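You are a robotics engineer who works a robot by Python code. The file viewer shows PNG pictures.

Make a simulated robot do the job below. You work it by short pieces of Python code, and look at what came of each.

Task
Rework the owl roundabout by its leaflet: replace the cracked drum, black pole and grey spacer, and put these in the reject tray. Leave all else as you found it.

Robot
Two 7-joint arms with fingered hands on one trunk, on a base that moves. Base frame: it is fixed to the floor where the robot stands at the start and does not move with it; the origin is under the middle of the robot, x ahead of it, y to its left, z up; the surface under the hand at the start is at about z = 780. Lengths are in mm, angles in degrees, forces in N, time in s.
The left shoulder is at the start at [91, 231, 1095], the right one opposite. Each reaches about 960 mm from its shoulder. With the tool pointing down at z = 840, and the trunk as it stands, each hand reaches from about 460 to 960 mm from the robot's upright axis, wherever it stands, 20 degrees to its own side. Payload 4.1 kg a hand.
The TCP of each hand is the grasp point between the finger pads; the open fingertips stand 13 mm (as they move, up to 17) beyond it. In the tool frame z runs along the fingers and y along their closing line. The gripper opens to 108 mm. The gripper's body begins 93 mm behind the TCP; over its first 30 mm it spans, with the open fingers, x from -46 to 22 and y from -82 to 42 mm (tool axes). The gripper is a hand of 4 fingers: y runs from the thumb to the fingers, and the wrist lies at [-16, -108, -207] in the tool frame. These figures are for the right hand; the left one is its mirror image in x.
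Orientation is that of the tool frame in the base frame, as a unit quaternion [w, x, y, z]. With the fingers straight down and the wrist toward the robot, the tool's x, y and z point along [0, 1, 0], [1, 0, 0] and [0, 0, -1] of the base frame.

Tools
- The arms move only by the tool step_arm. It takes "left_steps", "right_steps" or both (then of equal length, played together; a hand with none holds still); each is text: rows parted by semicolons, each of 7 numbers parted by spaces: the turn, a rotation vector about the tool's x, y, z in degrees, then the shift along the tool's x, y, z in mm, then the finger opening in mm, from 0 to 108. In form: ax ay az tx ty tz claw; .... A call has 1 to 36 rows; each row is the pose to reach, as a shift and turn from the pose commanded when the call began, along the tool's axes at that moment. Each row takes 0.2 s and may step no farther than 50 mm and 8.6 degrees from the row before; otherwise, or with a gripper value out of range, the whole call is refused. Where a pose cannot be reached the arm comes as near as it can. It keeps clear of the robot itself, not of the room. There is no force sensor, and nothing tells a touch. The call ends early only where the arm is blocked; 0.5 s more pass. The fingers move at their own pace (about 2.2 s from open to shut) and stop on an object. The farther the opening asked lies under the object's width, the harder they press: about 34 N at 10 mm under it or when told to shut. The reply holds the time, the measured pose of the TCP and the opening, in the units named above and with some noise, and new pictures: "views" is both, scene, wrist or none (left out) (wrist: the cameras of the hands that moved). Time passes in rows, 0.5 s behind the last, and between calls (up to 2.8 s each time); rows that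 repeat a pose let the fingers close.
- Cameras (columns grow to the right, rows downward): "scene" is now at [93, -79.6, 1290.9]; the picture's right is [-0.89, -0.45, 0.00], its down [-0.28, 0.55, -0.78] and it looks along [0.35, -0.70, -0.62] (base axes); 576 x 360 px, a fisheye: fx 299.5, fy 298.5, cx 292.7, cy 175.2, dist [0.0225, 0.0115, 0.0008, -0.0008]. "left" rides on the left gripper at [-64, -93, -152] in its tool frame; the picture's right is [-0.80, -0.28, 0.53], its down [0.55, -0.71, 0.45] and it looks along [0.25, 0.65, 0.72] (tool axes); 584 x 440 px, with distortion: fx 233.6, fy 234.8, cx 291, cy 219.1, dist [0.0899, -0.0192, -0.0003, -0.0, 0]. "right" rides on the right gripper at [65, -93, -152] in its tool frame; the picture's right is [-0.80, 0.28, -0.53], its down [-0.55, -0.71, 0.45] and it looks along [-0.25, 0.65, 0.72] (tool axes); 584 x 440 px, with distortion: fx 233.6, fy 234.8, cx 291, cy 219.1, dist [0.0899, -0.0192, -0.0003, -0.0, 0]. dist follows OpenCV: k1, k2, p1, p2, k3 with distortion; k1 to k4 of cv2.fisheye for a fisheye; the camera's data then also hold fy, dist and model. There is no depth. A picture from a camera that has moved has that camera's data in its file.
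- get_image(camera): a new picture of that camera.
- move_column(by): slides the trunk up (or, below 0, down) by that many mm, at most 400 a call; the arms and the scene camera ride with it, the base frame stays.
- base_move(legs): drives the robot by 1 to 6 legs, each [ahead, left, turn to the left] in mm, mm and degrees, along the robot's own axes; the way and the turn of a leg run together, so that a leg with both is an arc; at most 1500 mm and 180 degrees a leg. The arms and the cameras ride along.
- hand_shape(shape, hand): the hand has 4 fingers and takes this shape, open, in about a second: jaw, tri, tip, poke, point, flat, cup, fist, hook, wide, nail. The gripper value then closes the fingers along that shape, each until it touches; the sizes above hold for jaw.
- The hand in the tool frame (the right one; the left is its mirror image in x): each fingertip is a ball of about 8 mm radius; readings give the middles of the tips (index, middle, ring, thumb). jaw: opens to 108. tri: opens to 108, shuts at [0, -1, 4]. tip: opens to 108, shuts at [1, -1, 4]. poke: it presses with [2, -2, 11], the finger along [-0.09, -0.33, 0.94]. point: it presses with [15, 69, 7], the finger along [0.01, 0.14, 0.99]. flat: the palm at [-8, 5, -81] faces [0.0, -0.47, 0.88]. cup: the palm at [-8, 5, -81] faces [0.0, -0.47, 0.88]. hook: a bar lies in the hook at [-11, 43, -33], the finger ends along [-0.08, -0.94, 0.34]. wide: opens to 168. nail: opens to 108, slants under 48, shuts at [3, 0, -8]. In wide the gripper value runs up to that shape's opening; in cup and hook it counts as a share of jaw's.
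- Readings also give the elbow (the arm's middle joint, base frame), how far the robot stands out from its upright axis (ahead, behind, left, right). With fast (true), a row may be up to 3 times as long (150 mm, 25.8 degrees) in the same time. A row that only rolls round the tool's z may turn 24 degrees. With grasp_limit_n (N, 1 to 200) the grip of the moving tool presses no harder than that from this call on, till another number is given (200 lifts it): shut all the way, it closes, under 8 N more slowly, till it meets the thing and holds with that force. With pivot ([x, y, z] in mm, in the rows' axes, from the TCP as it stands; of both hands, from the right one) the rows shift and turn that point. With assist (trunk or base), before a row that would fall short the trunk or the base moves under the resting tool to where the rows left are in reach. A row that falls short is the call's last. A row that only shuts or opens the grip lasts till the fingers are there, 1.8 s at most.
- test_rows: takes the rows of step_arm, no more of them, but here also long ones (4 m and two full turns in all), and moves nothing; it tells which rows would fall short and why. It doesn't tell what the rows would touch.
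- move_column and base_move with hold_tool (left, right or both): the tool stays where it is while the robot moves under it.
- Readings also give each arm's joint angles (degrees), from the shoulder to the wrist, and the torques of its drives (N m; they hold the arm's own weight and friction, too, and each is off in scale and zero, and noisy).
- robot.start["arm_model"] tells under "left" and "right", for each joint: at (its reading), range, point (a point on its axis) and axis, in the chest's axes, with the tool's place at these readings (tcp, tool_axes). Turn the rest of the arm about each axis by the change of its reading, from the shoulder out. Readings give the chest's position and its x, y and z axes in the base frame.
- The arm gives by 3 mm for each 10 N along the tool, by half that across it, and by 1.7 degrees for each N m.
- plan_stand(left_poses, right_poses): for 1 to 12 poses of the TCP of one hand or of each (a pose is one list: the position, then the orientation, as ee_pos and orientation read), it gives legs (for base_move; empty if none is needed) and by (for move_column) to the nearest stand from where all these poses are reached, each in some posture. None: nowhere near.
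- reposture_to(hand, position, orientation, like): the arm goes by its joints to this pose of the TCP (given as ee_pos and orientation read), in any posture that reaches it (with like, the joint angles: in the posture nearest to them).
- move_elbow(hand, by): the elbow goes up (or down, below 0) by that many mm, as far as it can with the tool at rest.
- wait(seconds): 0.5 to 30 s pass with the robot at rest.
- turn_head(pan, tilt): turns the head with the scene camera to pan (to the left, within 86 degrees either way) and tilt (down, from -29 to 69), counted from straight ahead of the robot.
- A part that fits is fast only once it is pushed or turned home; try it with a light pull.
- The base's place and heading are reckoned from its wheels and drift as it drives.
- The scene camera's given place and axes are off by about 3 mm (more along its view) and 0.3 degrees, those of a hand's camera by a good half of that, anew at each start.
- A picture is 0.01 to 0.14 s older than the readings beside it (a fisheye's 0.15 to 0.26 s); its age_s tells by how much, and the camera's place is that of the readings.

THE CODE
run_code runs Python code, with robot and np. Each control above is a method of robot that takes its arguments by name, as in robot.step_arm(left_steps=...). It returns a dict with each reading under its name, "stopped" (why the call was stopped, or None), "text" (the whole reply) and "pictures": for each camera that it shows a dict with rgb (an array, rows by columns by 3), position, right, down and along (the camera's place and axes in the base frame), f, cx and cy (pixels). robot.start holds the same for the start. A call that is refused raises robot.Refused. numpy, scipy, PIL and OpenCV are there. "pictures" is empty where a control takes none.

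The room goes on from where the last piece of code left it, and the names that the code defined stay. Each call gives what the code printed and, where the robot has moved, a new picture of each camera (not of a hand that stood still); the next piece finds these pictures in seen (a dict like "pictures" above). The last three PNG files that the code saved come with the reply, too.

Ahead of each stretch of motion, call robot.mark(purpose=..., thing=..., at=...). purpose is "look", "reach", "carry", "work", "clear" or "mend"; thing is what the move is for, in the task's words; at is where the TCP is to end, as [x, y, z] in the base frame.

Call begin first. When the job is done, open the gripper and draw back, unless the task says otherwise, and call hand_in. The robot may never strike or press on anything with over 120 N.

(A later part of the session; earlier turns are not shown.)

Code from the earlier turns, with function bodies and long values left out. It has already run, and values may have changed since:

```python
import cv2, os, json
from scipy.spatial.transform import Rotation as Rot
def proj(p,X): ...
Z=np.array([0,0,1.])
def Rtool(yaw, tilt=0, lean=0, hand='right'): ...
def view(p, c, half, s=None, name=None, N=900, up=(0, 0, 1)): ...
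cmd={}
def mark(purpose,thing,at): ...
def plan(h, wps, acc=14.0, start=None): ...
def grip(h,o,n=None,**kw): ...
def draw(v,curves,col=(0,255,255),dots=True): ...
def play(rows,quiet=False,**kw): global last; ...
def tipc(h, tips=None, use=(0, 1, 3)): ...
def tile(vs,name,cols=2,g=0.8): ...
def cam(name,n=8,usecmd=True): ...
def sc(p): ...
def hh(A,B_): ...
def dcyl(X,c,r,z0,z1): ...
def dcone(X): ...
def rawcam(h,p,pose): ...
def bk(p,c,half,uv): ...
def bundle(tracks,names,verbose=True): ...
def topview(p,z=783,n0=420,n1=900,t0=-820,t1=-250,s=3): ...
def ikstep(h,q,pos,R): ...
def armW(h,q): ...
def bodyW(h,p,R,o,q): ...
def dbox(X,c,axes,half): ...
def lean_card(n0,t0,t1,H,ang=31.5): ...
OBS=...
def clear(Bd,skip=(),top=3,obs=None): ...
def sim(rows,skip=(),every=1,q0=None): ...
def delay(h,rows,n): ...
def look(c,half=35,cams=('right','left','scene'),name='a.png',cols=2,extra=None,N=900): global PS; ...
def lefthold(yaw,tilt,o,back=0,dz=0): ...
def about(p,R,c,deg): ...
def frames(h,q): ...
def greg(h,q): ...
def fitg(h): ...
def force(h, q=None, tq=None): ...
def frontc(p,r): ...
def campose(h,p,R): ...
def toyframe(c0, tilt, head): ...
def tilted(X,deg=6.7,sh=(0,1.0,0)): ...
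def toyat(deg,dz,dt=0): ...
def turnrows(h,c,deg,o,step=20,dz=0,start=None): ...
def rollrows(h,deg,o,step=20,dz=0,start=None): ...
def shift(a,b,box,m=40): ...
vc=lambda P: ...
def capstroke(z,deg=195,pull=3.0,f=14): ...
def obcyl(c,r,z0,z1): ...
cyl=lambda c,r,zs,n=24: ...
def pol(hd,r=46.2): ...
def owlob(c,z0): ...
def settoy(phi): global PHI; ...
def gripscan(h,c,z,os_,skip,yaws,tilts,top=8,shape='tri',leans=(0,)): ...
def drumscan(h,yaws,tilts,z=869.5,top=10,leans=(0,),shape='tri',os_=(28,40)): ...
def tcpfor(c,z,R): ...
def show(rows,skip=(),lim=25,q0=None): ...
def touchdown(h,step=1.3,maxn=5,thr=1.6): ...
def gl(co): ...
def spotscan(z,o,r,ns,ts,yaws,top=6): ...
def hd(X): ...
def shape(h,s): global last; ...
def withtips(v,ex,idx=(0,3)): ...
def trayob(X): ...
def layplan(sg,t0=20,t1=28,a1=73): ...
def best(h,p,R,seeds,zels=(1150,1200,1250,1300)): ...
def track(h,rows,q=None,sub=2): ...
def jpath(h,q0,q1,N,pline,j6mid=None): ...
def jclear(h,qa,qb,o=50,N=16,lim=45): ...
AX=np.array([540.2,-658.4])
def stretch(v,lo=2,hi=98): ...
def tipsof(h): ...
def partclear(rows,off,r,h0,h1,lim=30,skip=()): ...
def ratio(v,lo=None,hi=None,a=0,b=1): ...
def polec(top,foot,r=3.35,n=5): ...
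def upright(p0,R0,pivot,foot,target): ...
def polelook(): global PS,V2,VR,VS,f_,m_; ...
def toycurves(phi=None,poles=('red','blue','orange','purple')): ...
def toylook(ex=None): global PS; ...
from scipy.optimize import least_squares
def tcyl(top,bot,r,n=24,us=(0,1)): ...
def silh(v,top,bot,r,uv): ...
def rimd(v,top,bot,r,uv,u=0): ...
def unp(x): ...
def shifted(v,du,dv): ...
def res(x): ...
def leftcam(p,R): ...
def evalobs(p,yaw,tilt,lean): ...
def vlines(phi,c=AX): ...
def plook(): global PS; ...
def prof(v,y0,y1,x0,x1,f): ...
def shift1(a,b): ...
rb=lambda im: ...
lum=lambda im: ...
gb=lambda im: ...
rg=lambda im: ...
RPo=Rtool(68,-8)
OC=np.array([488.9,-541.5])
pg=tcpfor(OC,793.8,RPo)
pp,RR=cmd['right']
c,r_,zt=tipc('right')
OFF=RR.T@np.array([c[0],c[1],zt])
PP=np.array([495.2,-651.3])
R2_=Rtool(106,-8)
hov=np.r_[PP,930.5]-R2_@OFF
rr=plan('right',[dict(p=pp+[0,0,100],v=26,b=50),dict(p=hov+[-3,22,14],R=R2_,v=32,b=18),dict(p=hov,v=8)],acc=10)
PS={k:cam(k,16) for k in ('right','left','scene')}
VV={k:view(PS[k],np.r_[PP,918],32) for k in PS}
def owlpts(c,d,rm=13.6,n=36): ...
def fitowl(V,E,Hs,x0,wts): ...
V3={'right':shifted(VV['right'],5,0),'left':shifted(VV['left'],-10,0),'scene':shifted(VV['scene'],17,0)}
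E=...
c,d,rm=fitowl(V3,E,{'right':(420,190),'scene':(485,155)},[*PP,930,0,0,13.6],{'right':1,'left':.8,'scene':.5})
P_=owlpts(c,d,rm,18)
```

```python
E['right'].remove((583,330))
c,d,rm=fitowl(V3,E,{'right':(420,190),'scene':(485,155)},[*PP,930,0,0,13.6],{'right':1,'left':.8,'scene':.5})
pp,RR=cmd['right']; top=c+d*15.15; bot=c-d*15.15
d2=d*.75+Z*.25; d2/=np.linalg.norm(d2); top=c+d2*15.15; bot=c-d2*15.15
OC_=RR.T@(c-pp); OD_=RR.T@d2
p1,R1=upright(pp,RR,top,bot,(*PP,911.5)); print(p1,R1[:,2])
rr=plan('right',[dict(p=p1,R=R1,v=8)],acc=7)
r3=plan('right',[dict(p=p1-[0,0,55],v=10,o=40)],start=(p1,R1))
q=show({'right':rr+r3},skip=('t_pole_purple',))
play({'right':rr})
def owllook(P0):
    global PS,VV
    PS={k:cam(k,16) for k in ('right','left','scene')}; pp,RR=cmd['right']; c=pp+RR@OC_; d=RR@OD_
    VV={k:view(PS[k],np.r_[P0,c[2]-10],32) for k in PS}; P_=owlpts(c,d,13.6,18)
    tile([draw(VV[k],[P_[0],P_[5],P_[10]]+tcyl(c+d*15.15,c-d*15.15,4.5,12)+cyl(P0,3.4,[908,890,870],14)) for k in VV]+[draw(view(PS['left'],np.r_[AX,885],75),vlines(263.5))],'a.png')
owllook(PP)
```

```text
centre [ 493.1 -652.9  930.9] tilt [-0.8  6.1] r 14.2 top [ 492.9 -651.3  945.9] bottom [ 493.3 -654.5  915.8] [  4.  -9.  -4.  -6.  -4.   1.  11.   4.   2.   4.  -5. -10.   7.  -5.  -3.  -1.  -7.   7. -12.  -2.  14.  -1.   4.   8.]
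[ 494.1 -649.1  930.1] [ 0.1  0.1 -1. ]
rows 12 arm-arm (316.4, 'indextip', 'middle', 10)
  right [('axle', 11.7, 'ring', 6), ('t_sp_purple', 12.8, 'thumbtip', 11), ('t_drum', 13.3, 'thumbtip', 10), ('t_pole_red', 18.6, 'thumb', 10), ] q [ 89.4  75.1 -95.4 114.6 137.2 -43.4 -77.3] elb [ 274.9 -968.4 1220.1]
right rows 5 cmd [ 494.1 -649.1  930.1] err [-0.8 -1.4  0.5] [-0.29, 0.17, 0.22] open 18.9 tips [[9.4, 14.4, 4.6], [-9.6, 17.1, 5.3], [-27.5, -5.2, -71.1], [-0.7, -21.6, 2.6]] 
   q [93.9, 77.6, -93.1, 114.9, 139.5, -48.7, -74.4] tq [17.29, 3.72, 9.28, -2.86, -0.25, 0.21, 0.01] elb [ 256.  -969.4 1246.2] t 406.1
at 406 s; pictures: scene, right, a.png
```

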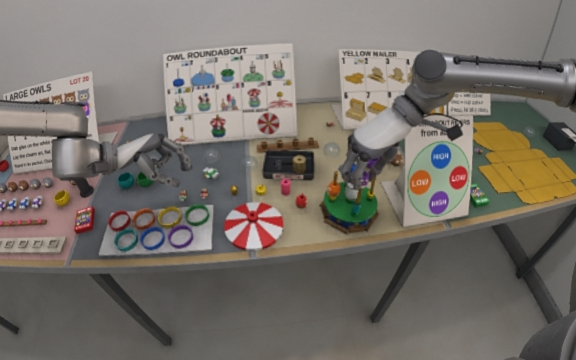

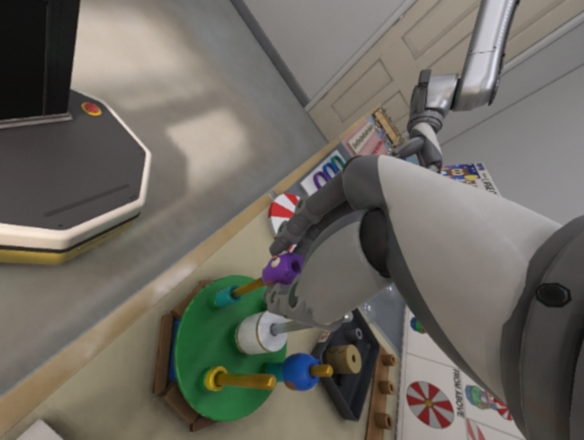

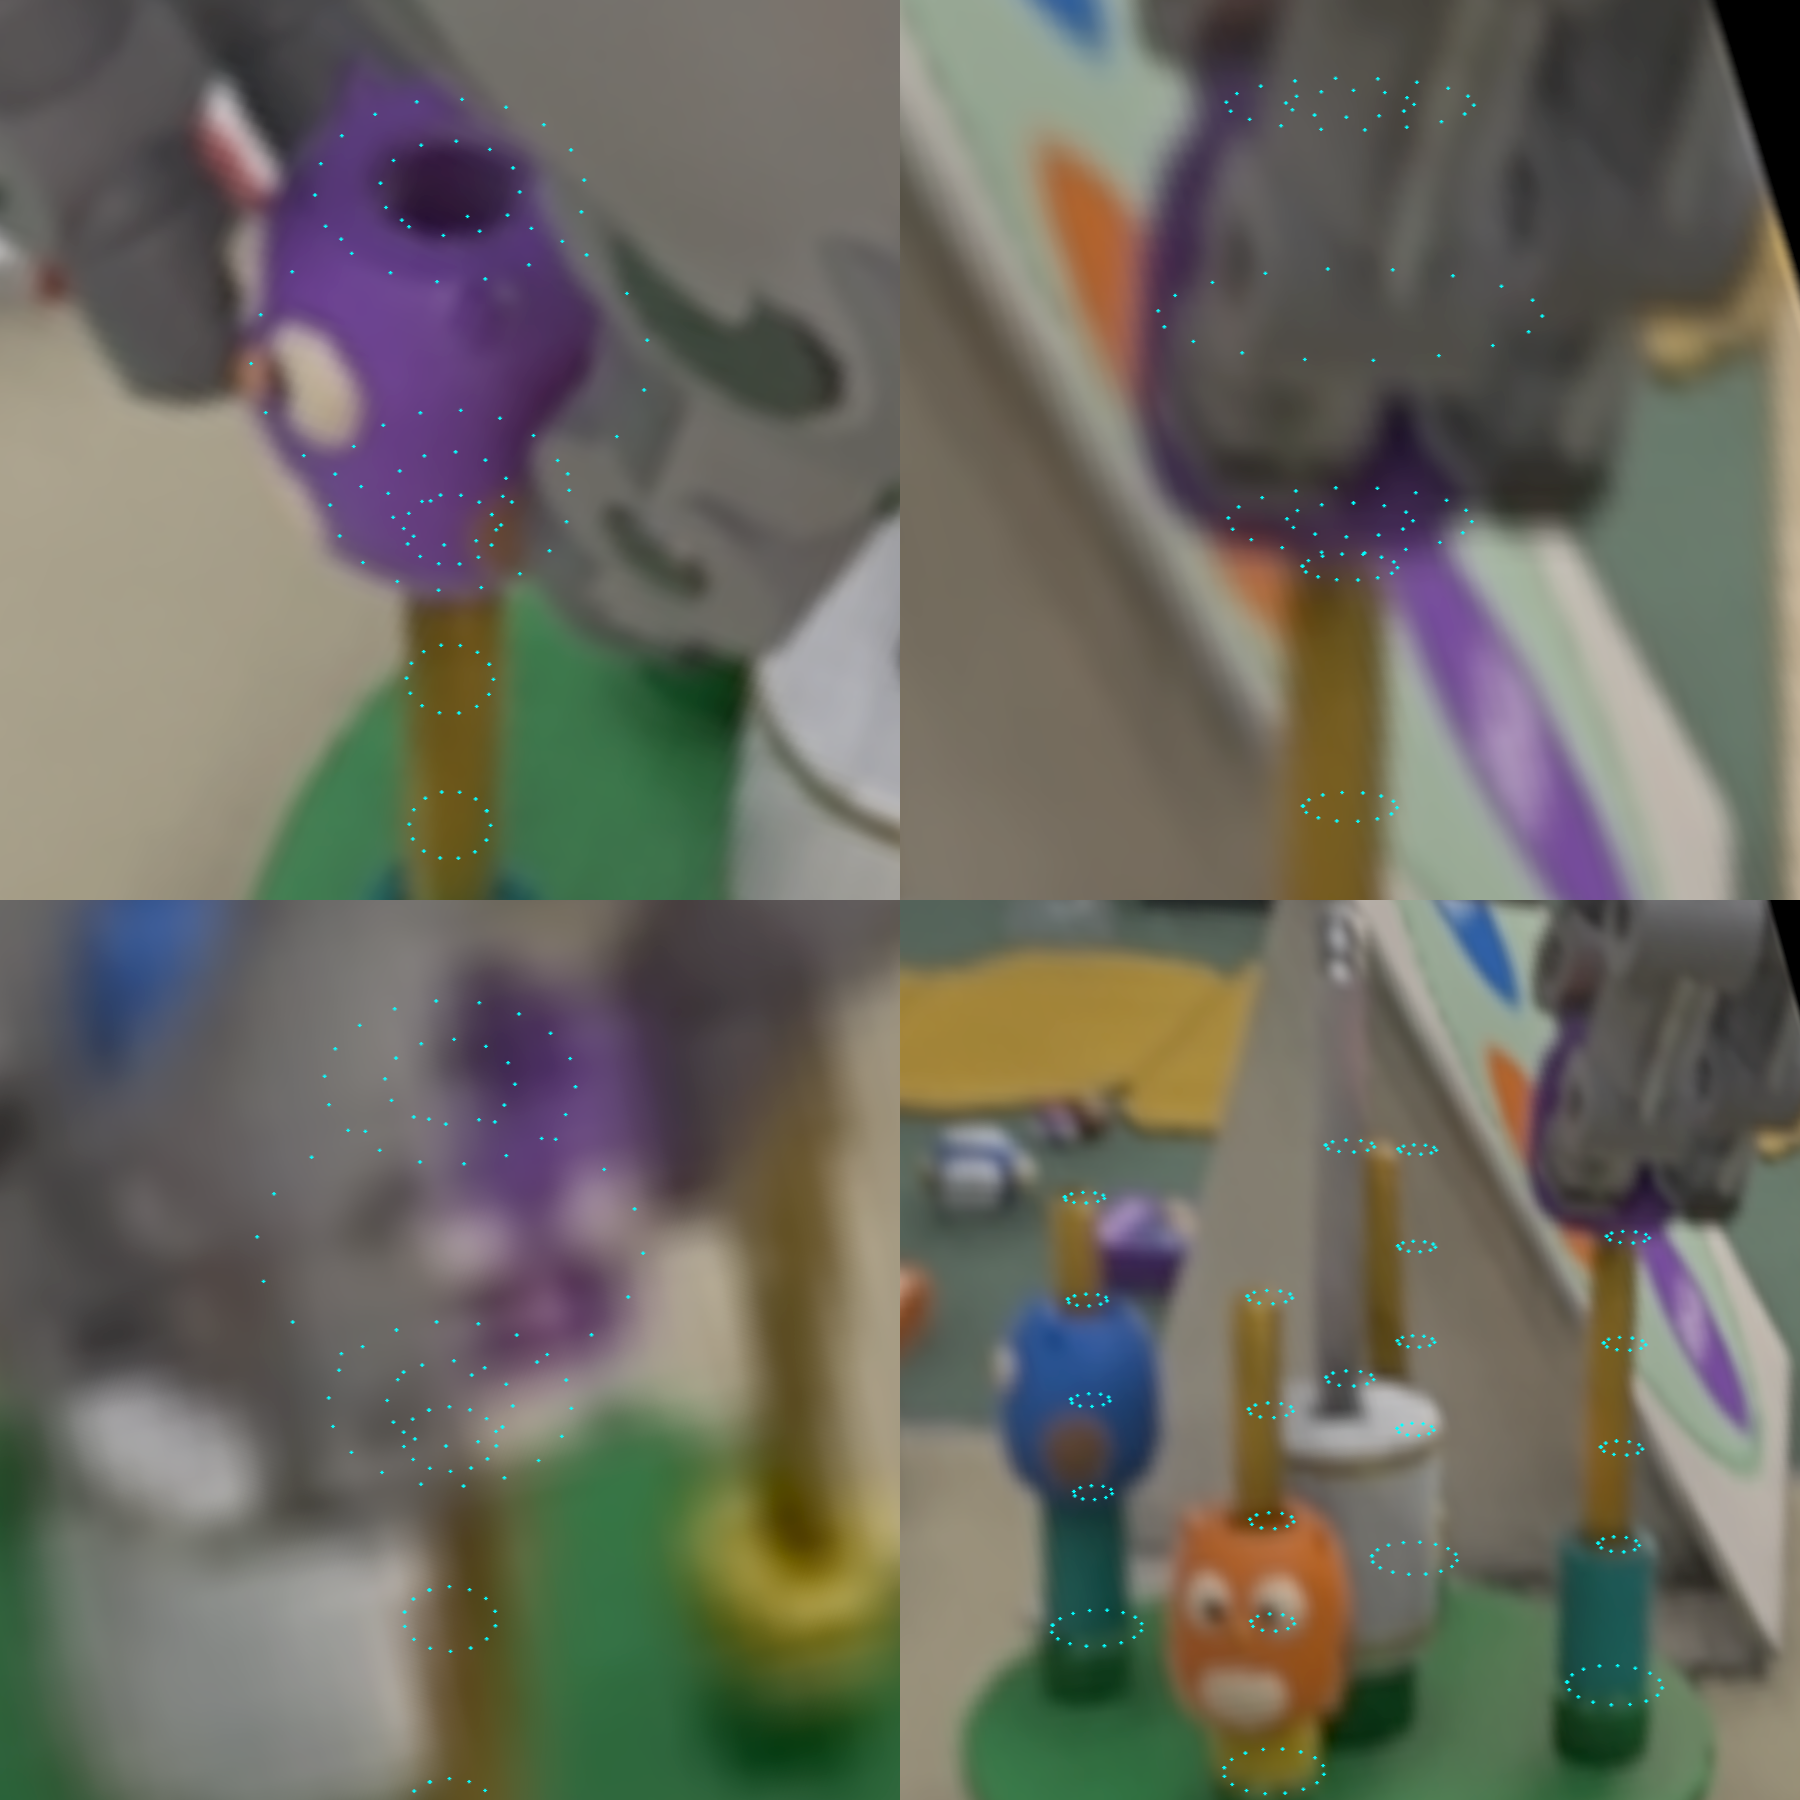

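```python
pp,RR=cmd['right']
play({'right':[(pp+[0,-0.3,-z],RR,0) for z in (1.2,3,5.2,8,11.5,15,17.5)]}); print(force('right'))
owllook(PP); Q0={k:v for k,v in PS.items()}
```

```text
right rows 7 cmd [ 494.1 -649.4  912.6] err [-0.6  0.7 -0.1] [0.1, 0.03, 0.23] open 18.9 tips [[8.9, 13.3, 5.3], [-9.6, 17.1, 5.3], [-27.5, -5.2, -71.1], [-1.1, -21.0, 3.2]] 
   q [92.8, 76.9, -94.7, 115.1, 139.3, -46.3, -76.1] tq [18.02, 4.77, 8.8, -2.14, -0.36, 0.27, 0.08] elb [ 259.9 -971.8 1242.3] t 407.8
([0.1, 0.2, 0.0], [0.6, 0.7, 0.9])
at 408 s; pictures: scene, right, a.png
```

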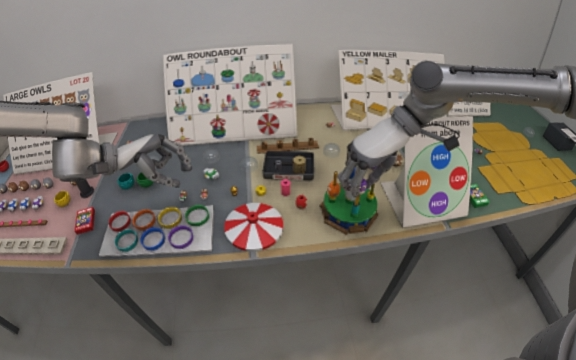

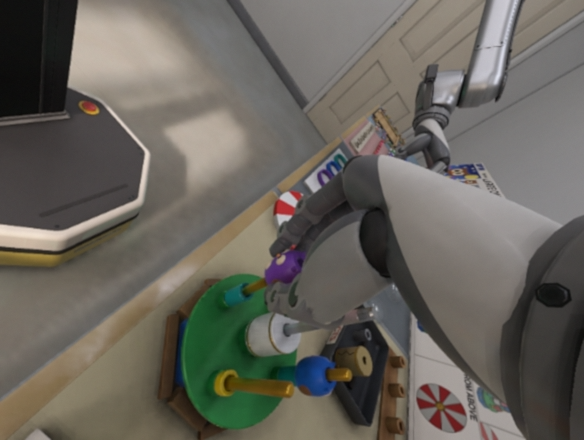

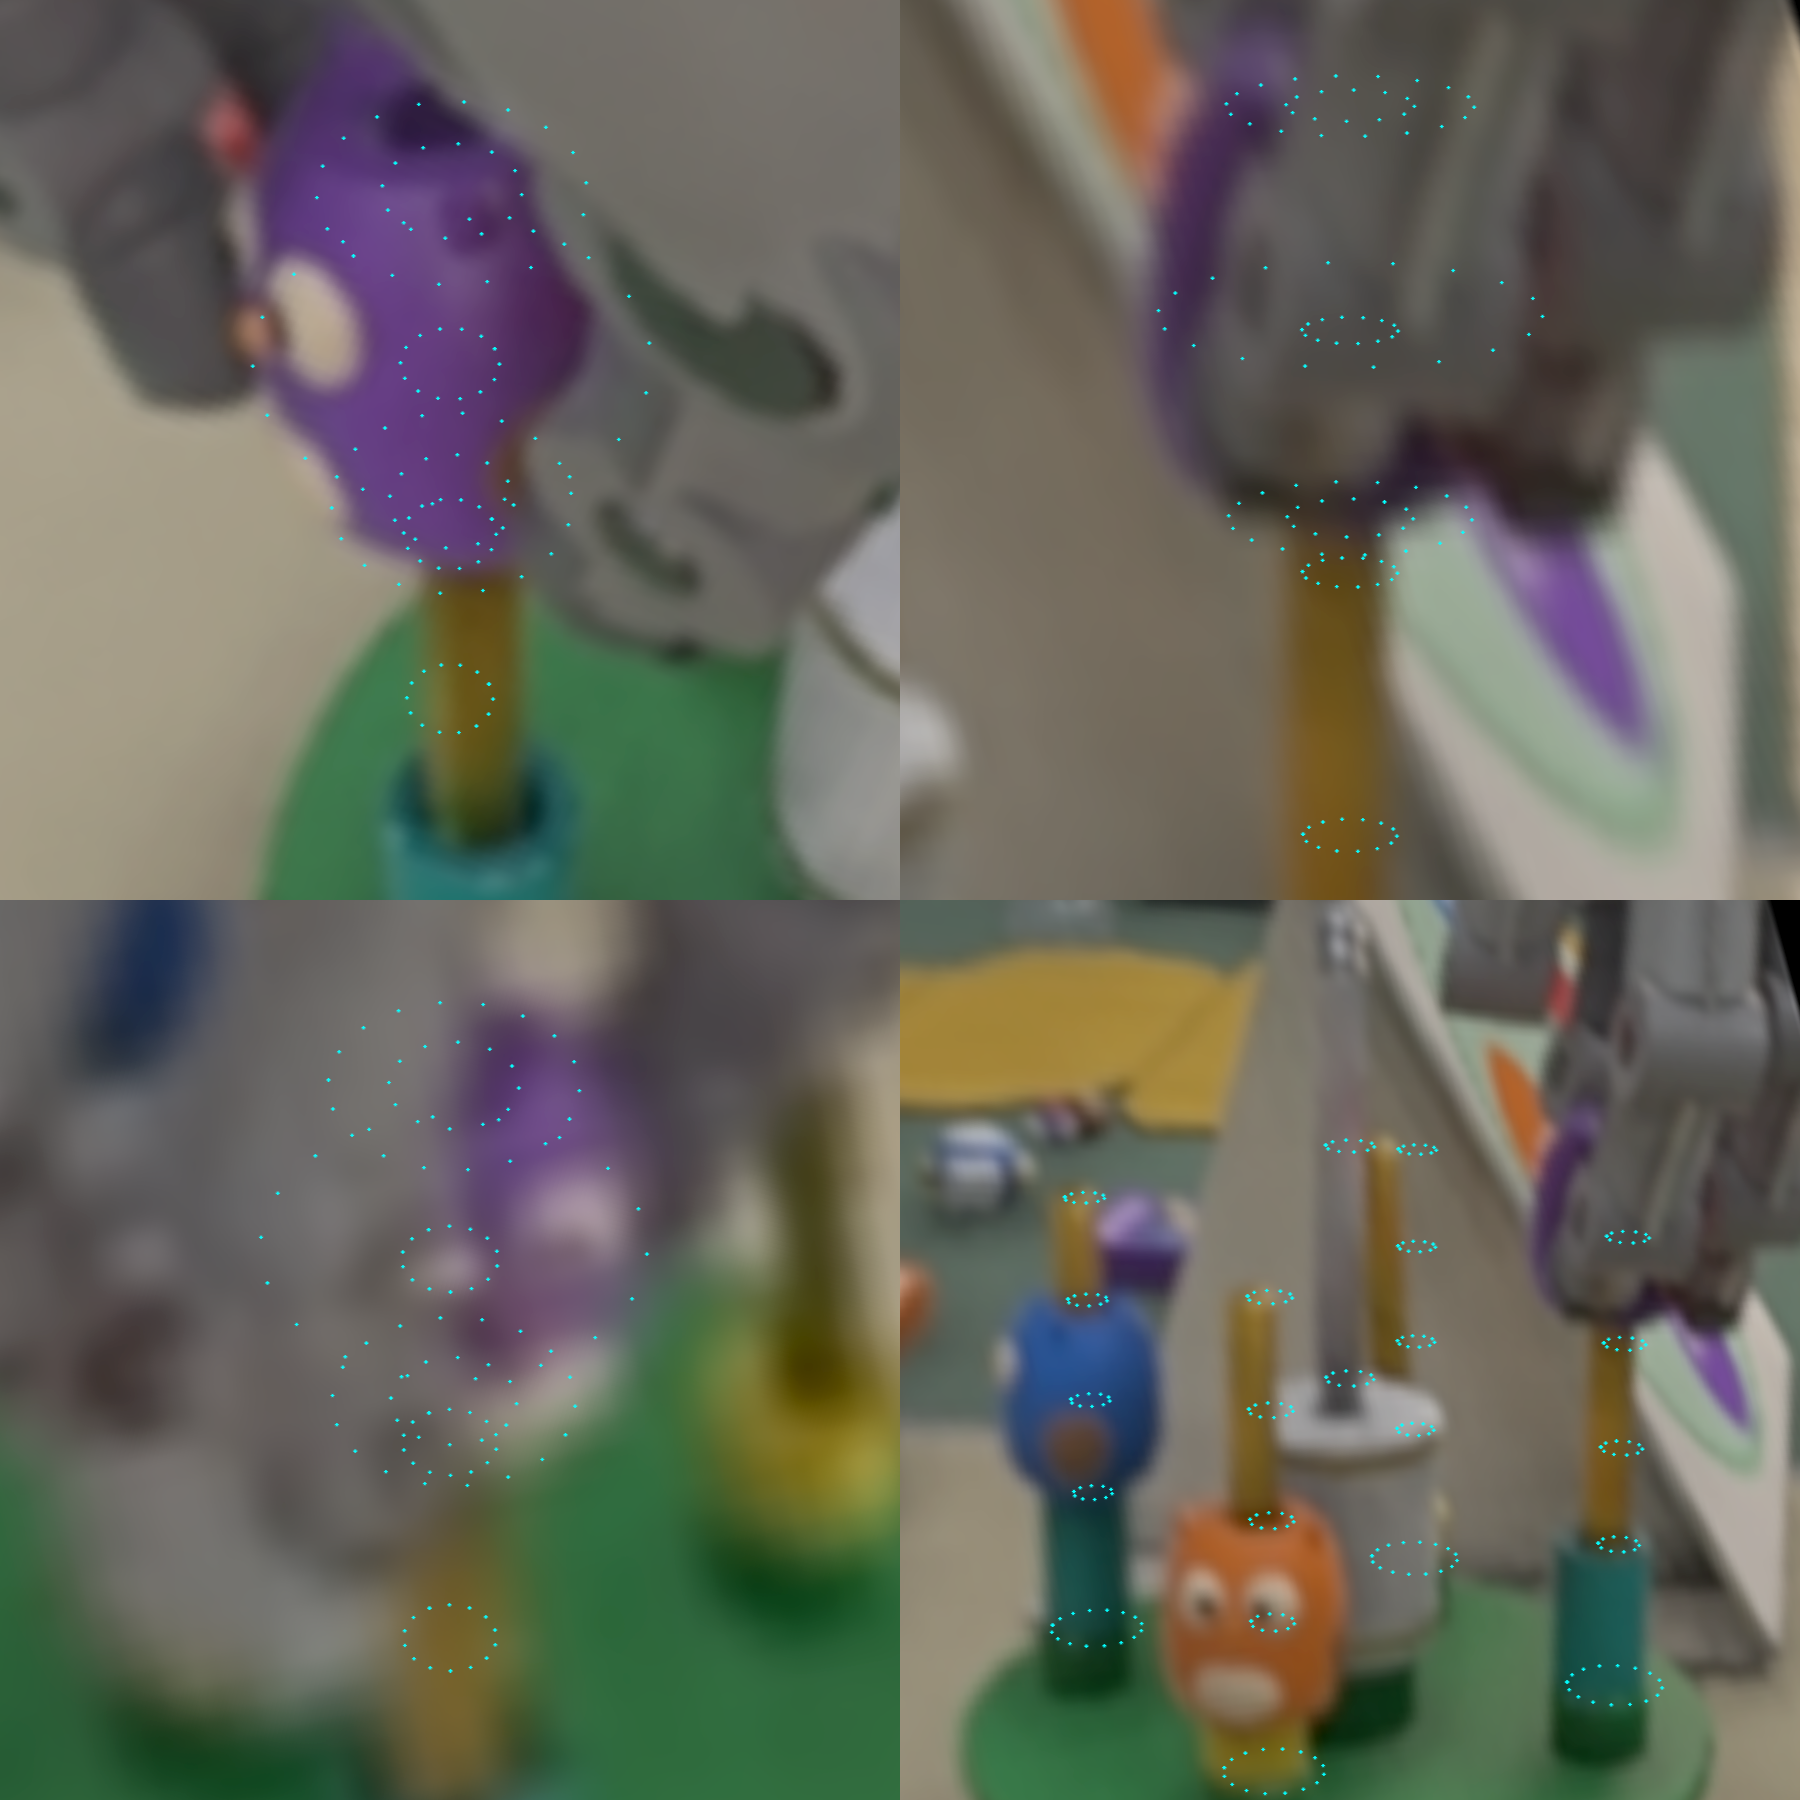

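```python
pp,RR=cmd['right']
play({'right':[(pp+w,RR,0) for w in [(0,-1,-0.7),(-0.1,-2.5,-2),(-0.2,-3.7,-3.3),(-0.3,-4.2,-4)]]}); print(force('right'))
PS={k:cam(k,24) for k in ('right','left','scene')}
tile([draw(view(Q0['left'],np.r_[AX,885],75),vlines(263.5)),draw(view(PS['left'],np.r_[AX,885],75),vlines(263.5)),draw(view(Q0['scene'],np.r_[AX,860],75),vlines(263.5)),draw(view(PS['scene'],np.r_[AX,860],75),vlines(263.5))],'a.png')
tile([draw(view(Q0['right'],np.r_[AX,865],75),vlines(263.5)),draw(view(PS['right'],np.r_[AX,865],75),vlines(263.5))],'b.png')
```

```text
right rows 4 cmd [ 493.8 -653.6  908.6] err [-0.7  0.3  0.7] [0.21, 0.06, 0.24] open 18.8 tips [[9.4, 13.7, 4.5], [-10.3, 16.4, 3.9], [-27.0, -5.9, -68.6], [-1.1, -21.0, 3.2]] 
   q [92.1, 77.0, -94.5, 114.7, 139.3, -46.4, -76.7] tq [16.72, 4.02, 8.64, -3.03, -0.49, 0.25, 0.04] elb [ 259.3 -973.1 1241.3] t 408.9
([-0.9, -0.1, 2.1], [0.6, 0.7, 0.9])
at 410 s; pictures: scene, right, a.png, b.png
```

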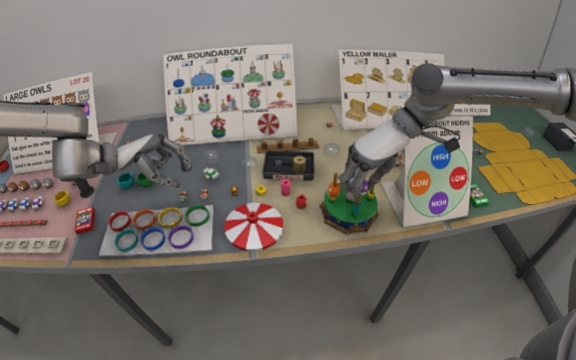

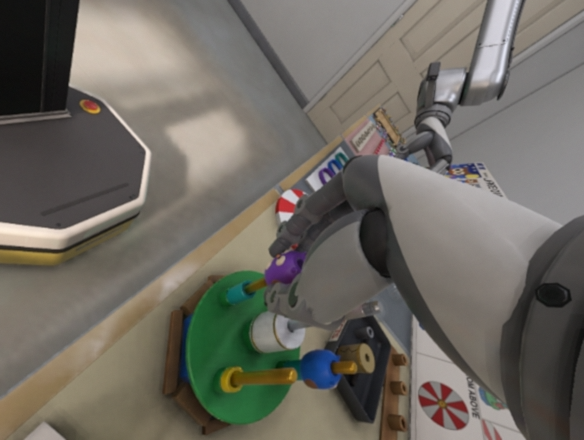

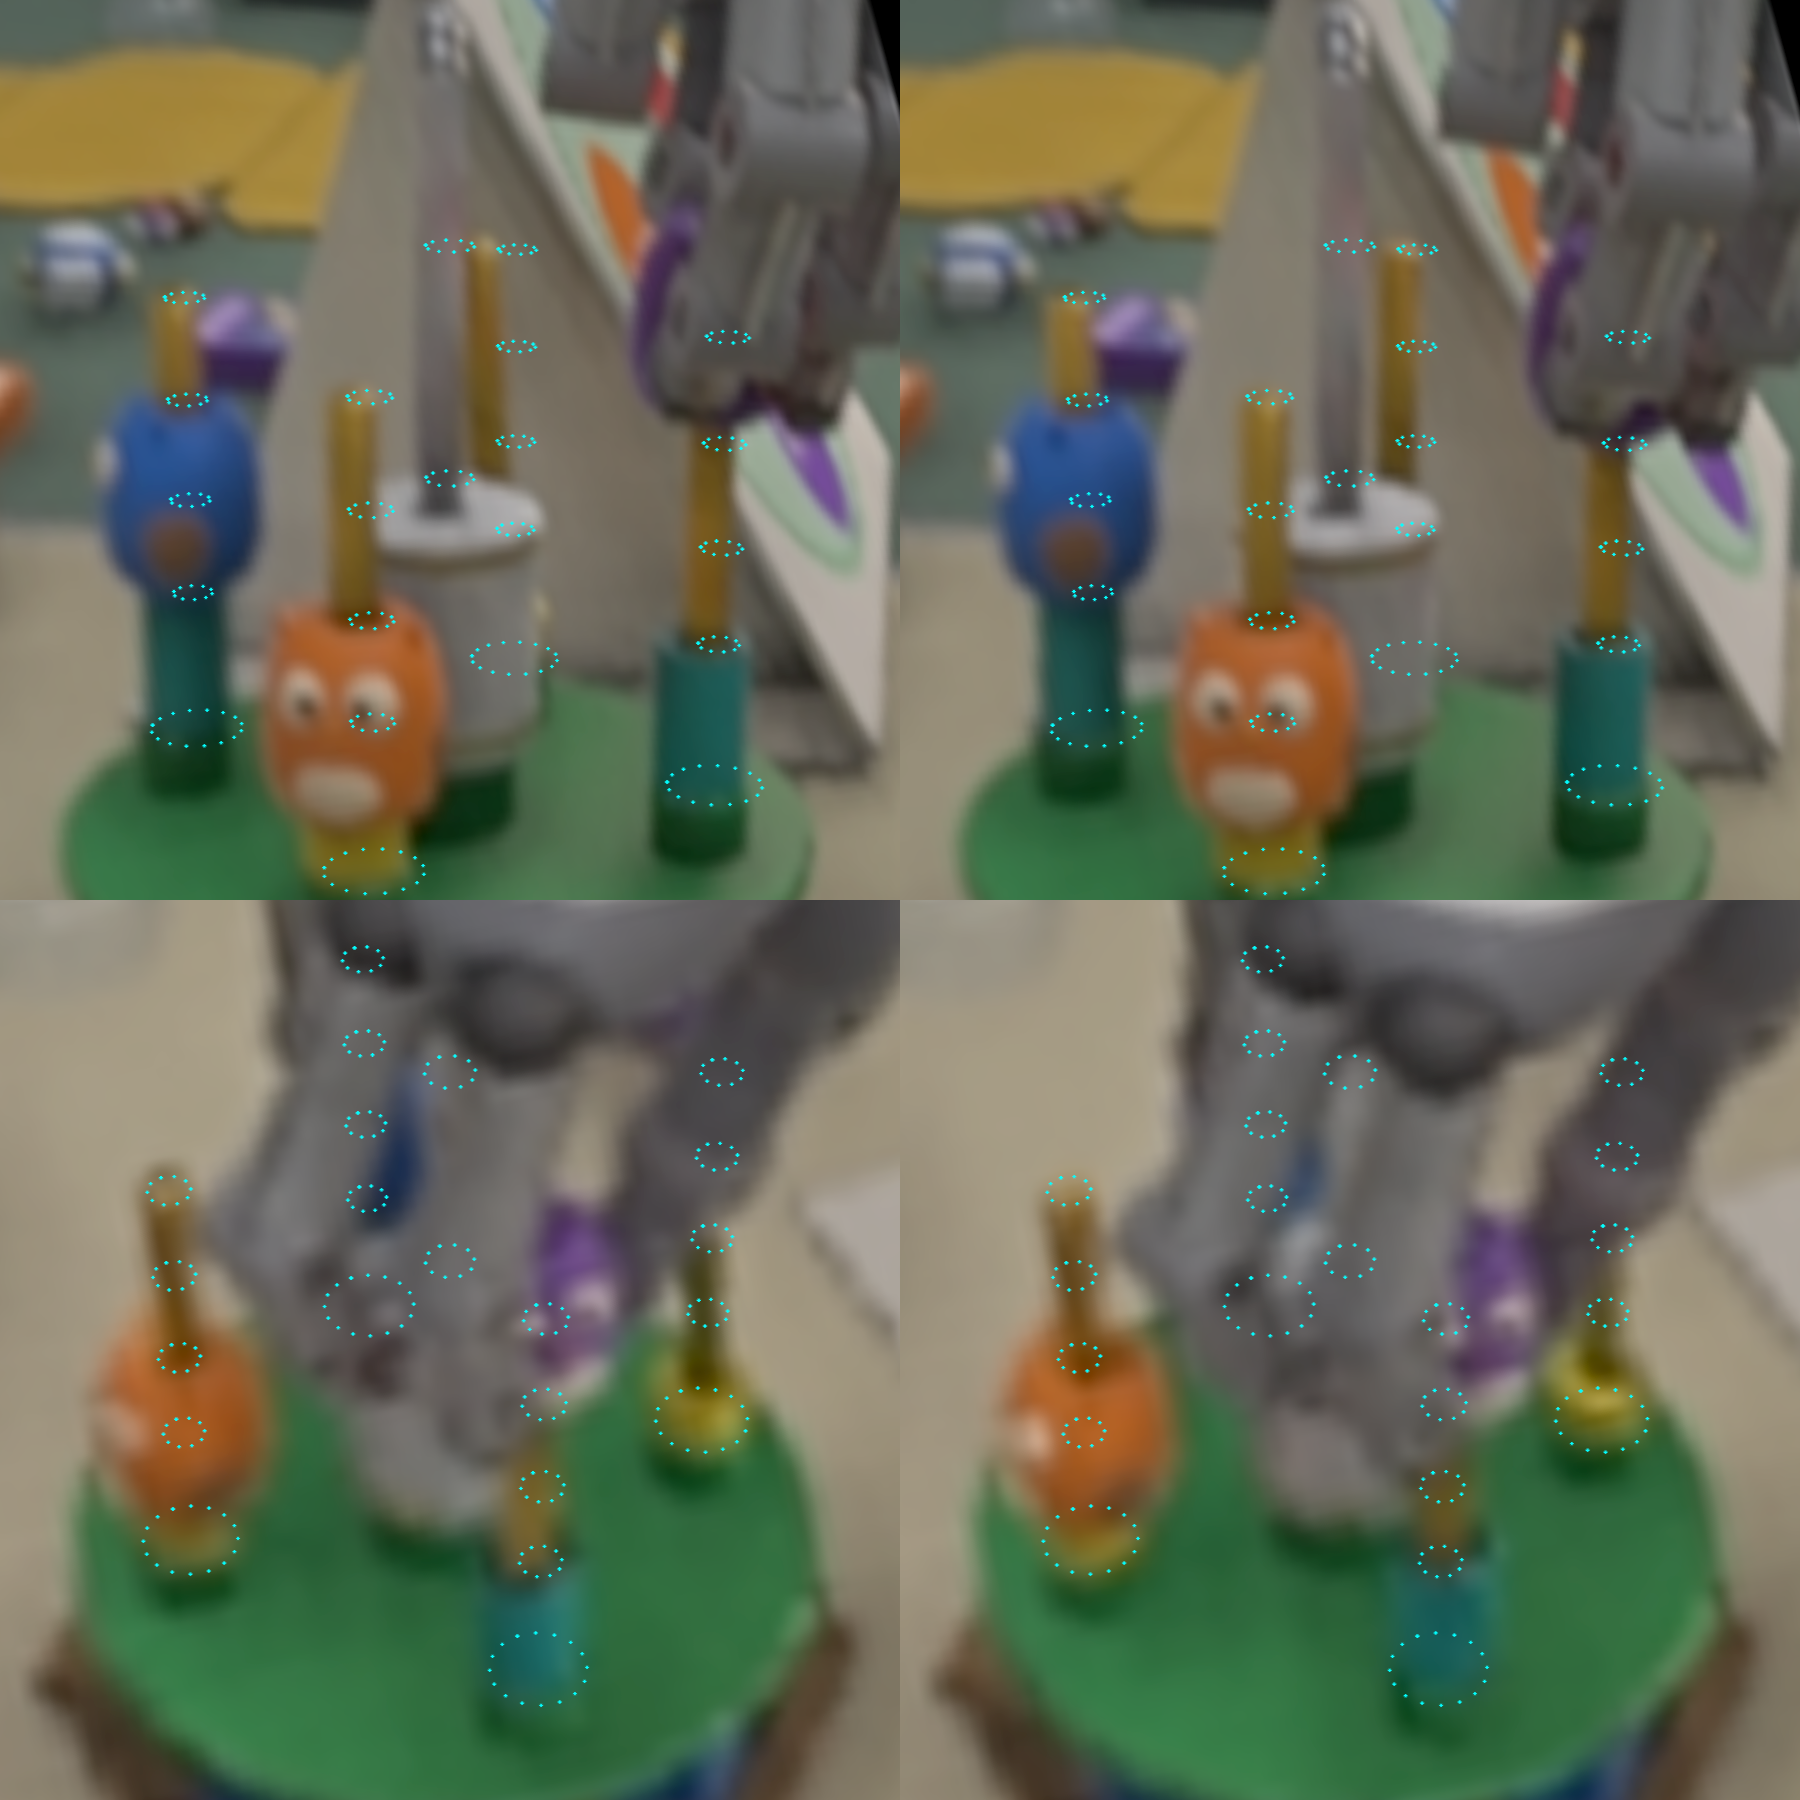

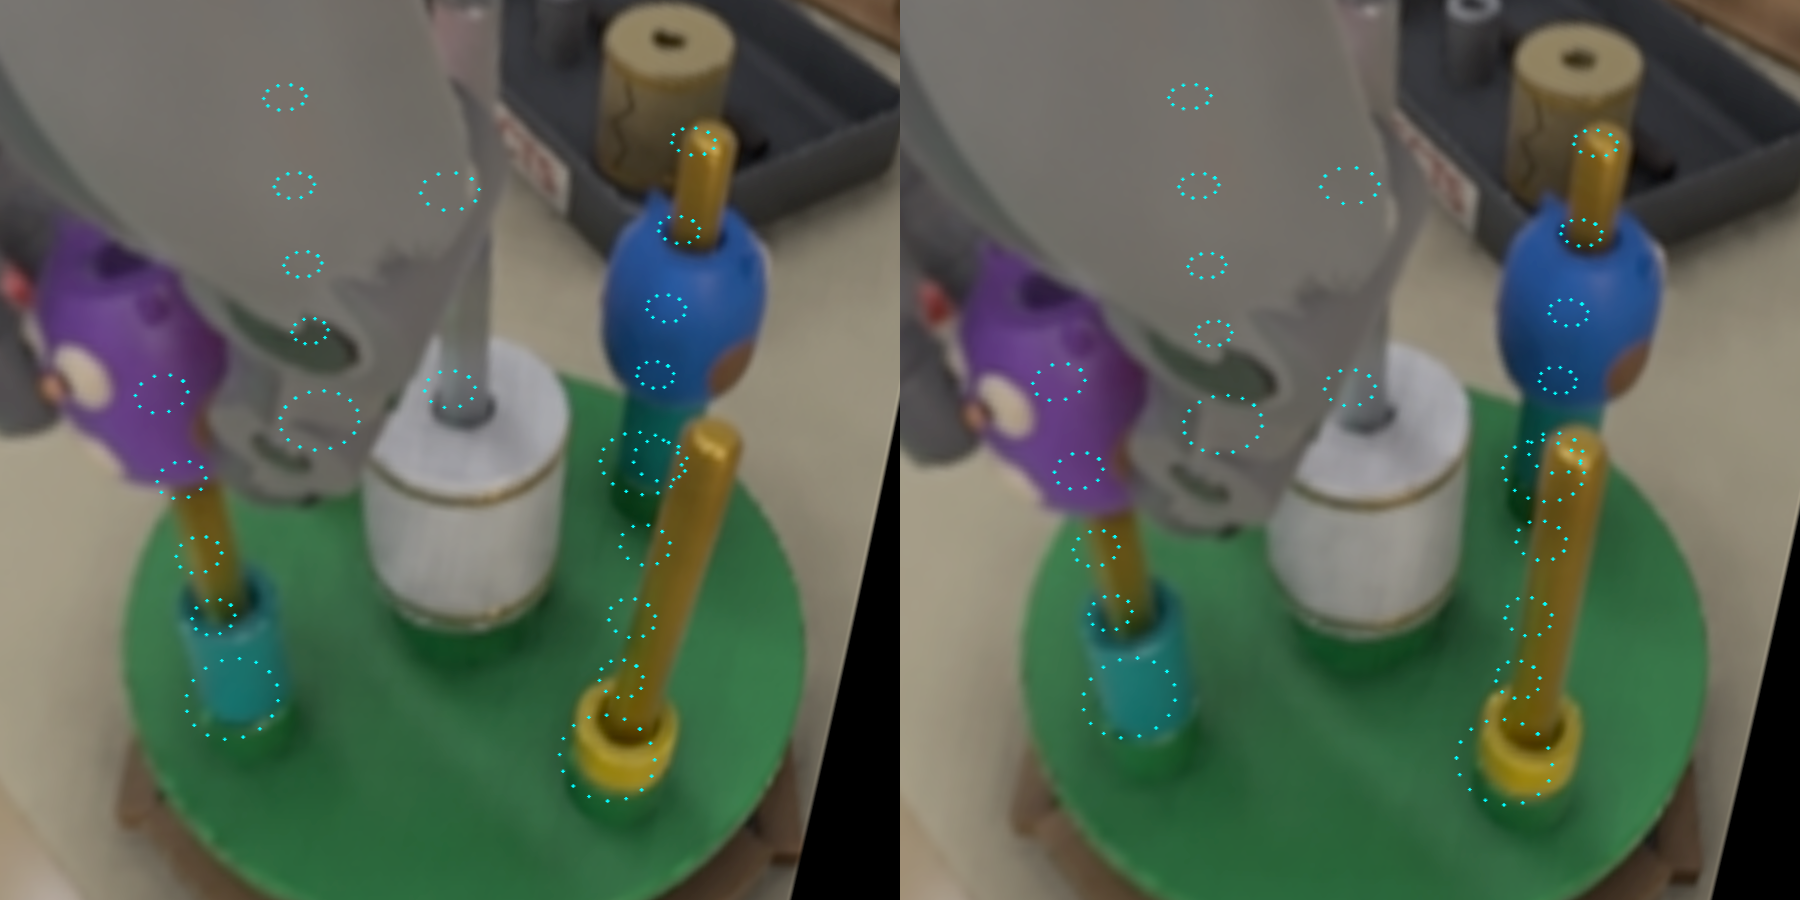

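```python
pp,RR=cmd['right']; Q1={k:v for k,v in PS.items()}
mark('work','check how an untouched pole sits',pp+[4.3,0.5,1])
play({'right':[(pp+w,RR,0) for w in [(1.2,0.3,0.3),(2.8,0.5,0.7),(4.3,0.6,1)]]}); print(force('right'))
PS={k:cam(k,24) for k in ('right','left')}
tile([draw(view(Q1['left'],np.r_[AX,885],75),vlines(263.5)),draw(view(PS['left'],np.r_[AX,885],75),vlines(263.5)),draw(view(Q1['right'],np.r_[PP,865],45),vlines(263.5)),draw(view(PS['right'],np.r_[PP,865],45),vlines(263.5))],'a.png')
```

```text
right rows 3 cmd [ 498.1 -653.   909.6] err [-0.   0.1  1.3] [0.21, 0.06, 0.24] open 18.9 tips [[9.4, 13.7, 4.5], [-10.3, 16.4, 3.9], [-26.8, -5.8, -68.1], [-1.1, -21.0, 3.2]] 
   q [92.0, 76.6, -94.2, 113.8, 139.5, -47.1, -77.0] tq [18.14, 4.86, 8.84, -2.5, -0.4, 0.29, 0.05] elb [ 261.4 -969.3 1237. ] t 410.6
([-0.3, 0.3, 0.2], [0.6, 0.7, 0.9])
at 411 s; pictures: scene, right, a.png
```

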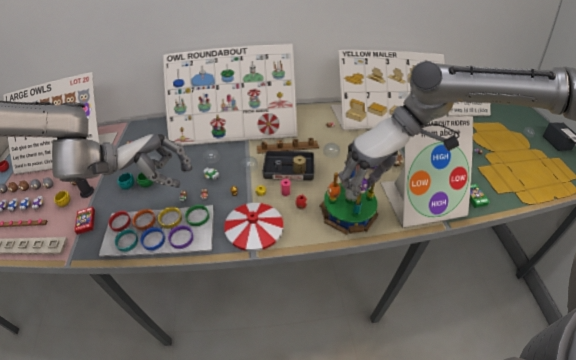

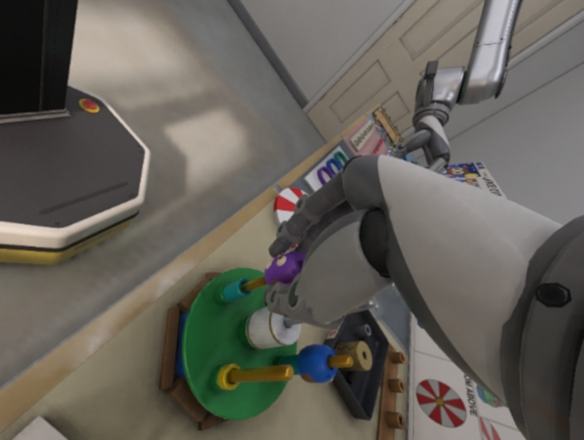

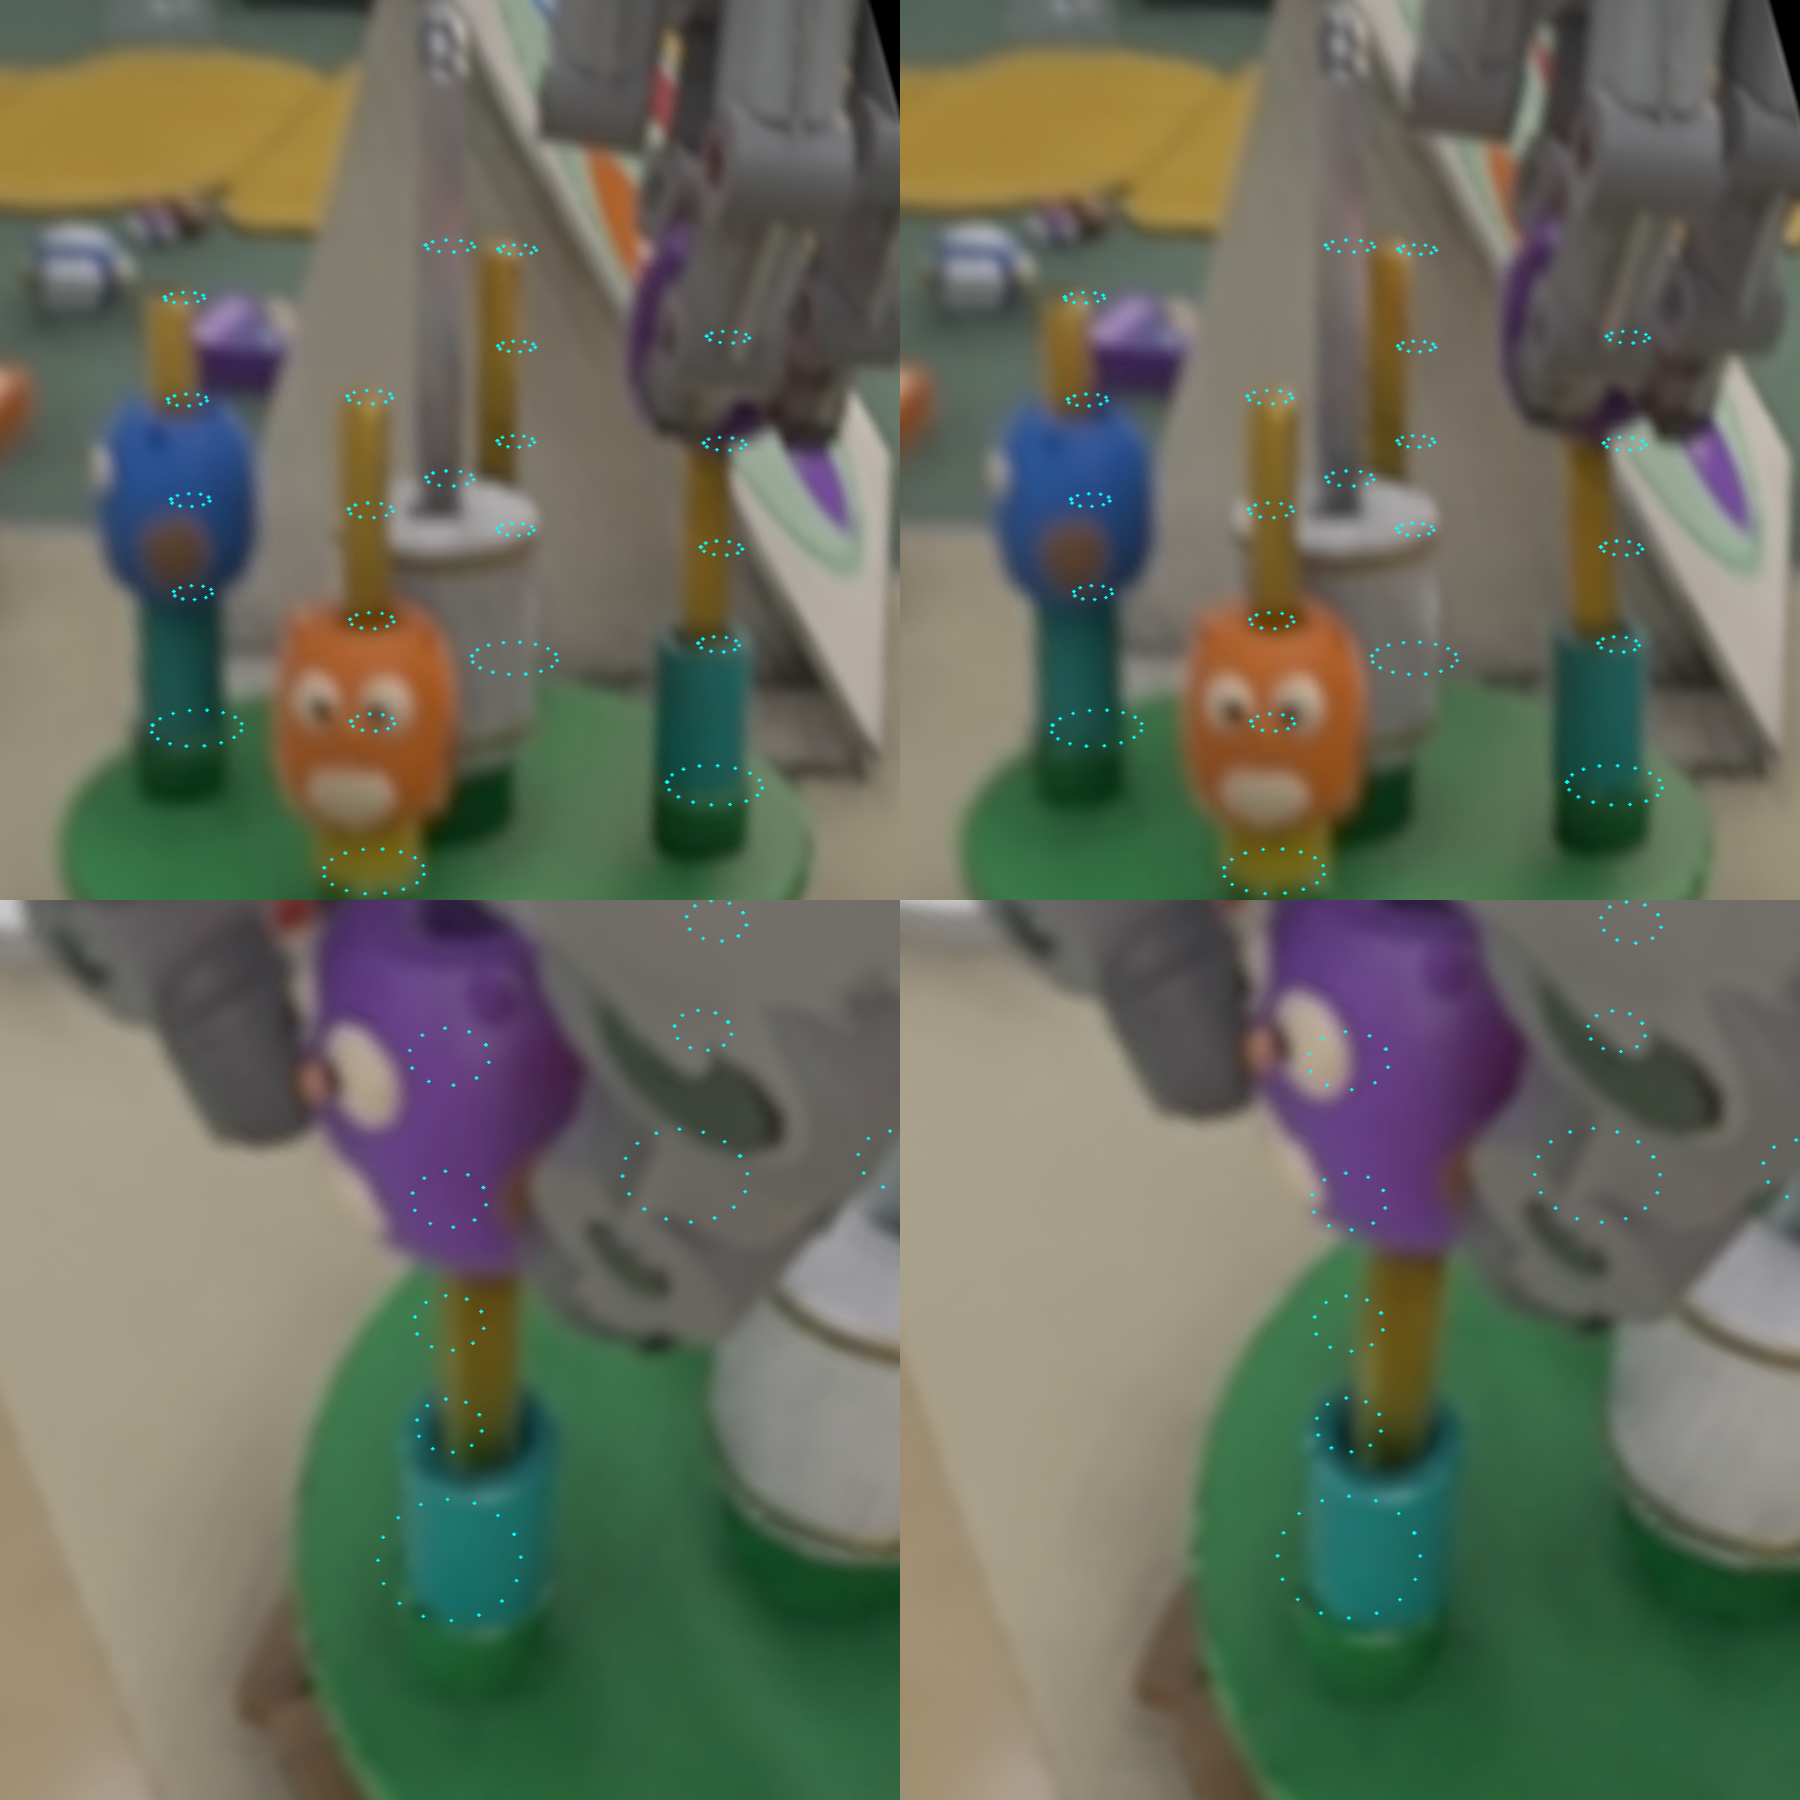

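```python
pp,RR=cmd['right']; c=pp+RR@OC_
Qx=Rot.from_rotvec(np.radians(3.0)*np.array([1,-0.3,0])/1.04).as_matrix(); R1=Qx@RR; print(Qx@Z)
c1=c+[-3.6,-0.6,0]; p1=c1-R1@OC_
tgt=p1.copy(); tgt[2]=874.0
rr=plan('right',[dict(p=p1-[0,0,5],R=R1,v=6,b=4),dict(p=tgt+[0,0,4],v=9,b=2),dict(p=tgt,v=3)],acc=6)
q=show({'right':rr+[(tgt,R1,40)]},skip=('t_pole_purple',))
mark('carry','purple owl down its pole',tgt)
play({'right':rr}); print(force('right'))
PS={k:cam(k,16) for k in ('right','left')}
tile([draw(view(PS['left'],np.r_[AX,885],75),vlines(266)),view(PS['right'],np.r_[PP,865],45)],'a.png')
```

```text
[-0.  -0.1  1. ]
rows 10 arm-arm (323.0, 'indextip', 'middle', 9)
  right [('t_sp_purple', 6.0, 'thumbtip', 8), ('axle', 7.3, 'ring', 0), ('t_drum', 15.0, 'thumbtip', 9), ('t_pole_red', 16.8, 'thumb', 9), ] q [ 87.2  76.4 -93.8 113.7 140.4 -43.2 -82. ] elb [ 267.5 -975.8 1213.5]
right rows 9 cmd [ 494.4 -653.7  874. ] err [ 0.1 -0.1 -0.2] [-0.13, 0.25, 0.14] open 16.8 tips [[9.1, 14.5, 5.1], [-8.5, 16.0, 4.9], [-26.8, -5.8, -68.1], [-1.0, -20.9, 4.2]] 
   q [86.1, 76.3, -92.9, 113.7, 139.4, -43.7, -81.5] tq [17.94, 6.07, 8.8, -1.82, -0.38, 0.24, 0.11] elb [ 263.6 -976.3 1213. ] t 412.9
([-0.3, 0.4, 0.1], [0.6, 0.7, 0.8])
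at 413 s; pictures: scene, right, a.png
```

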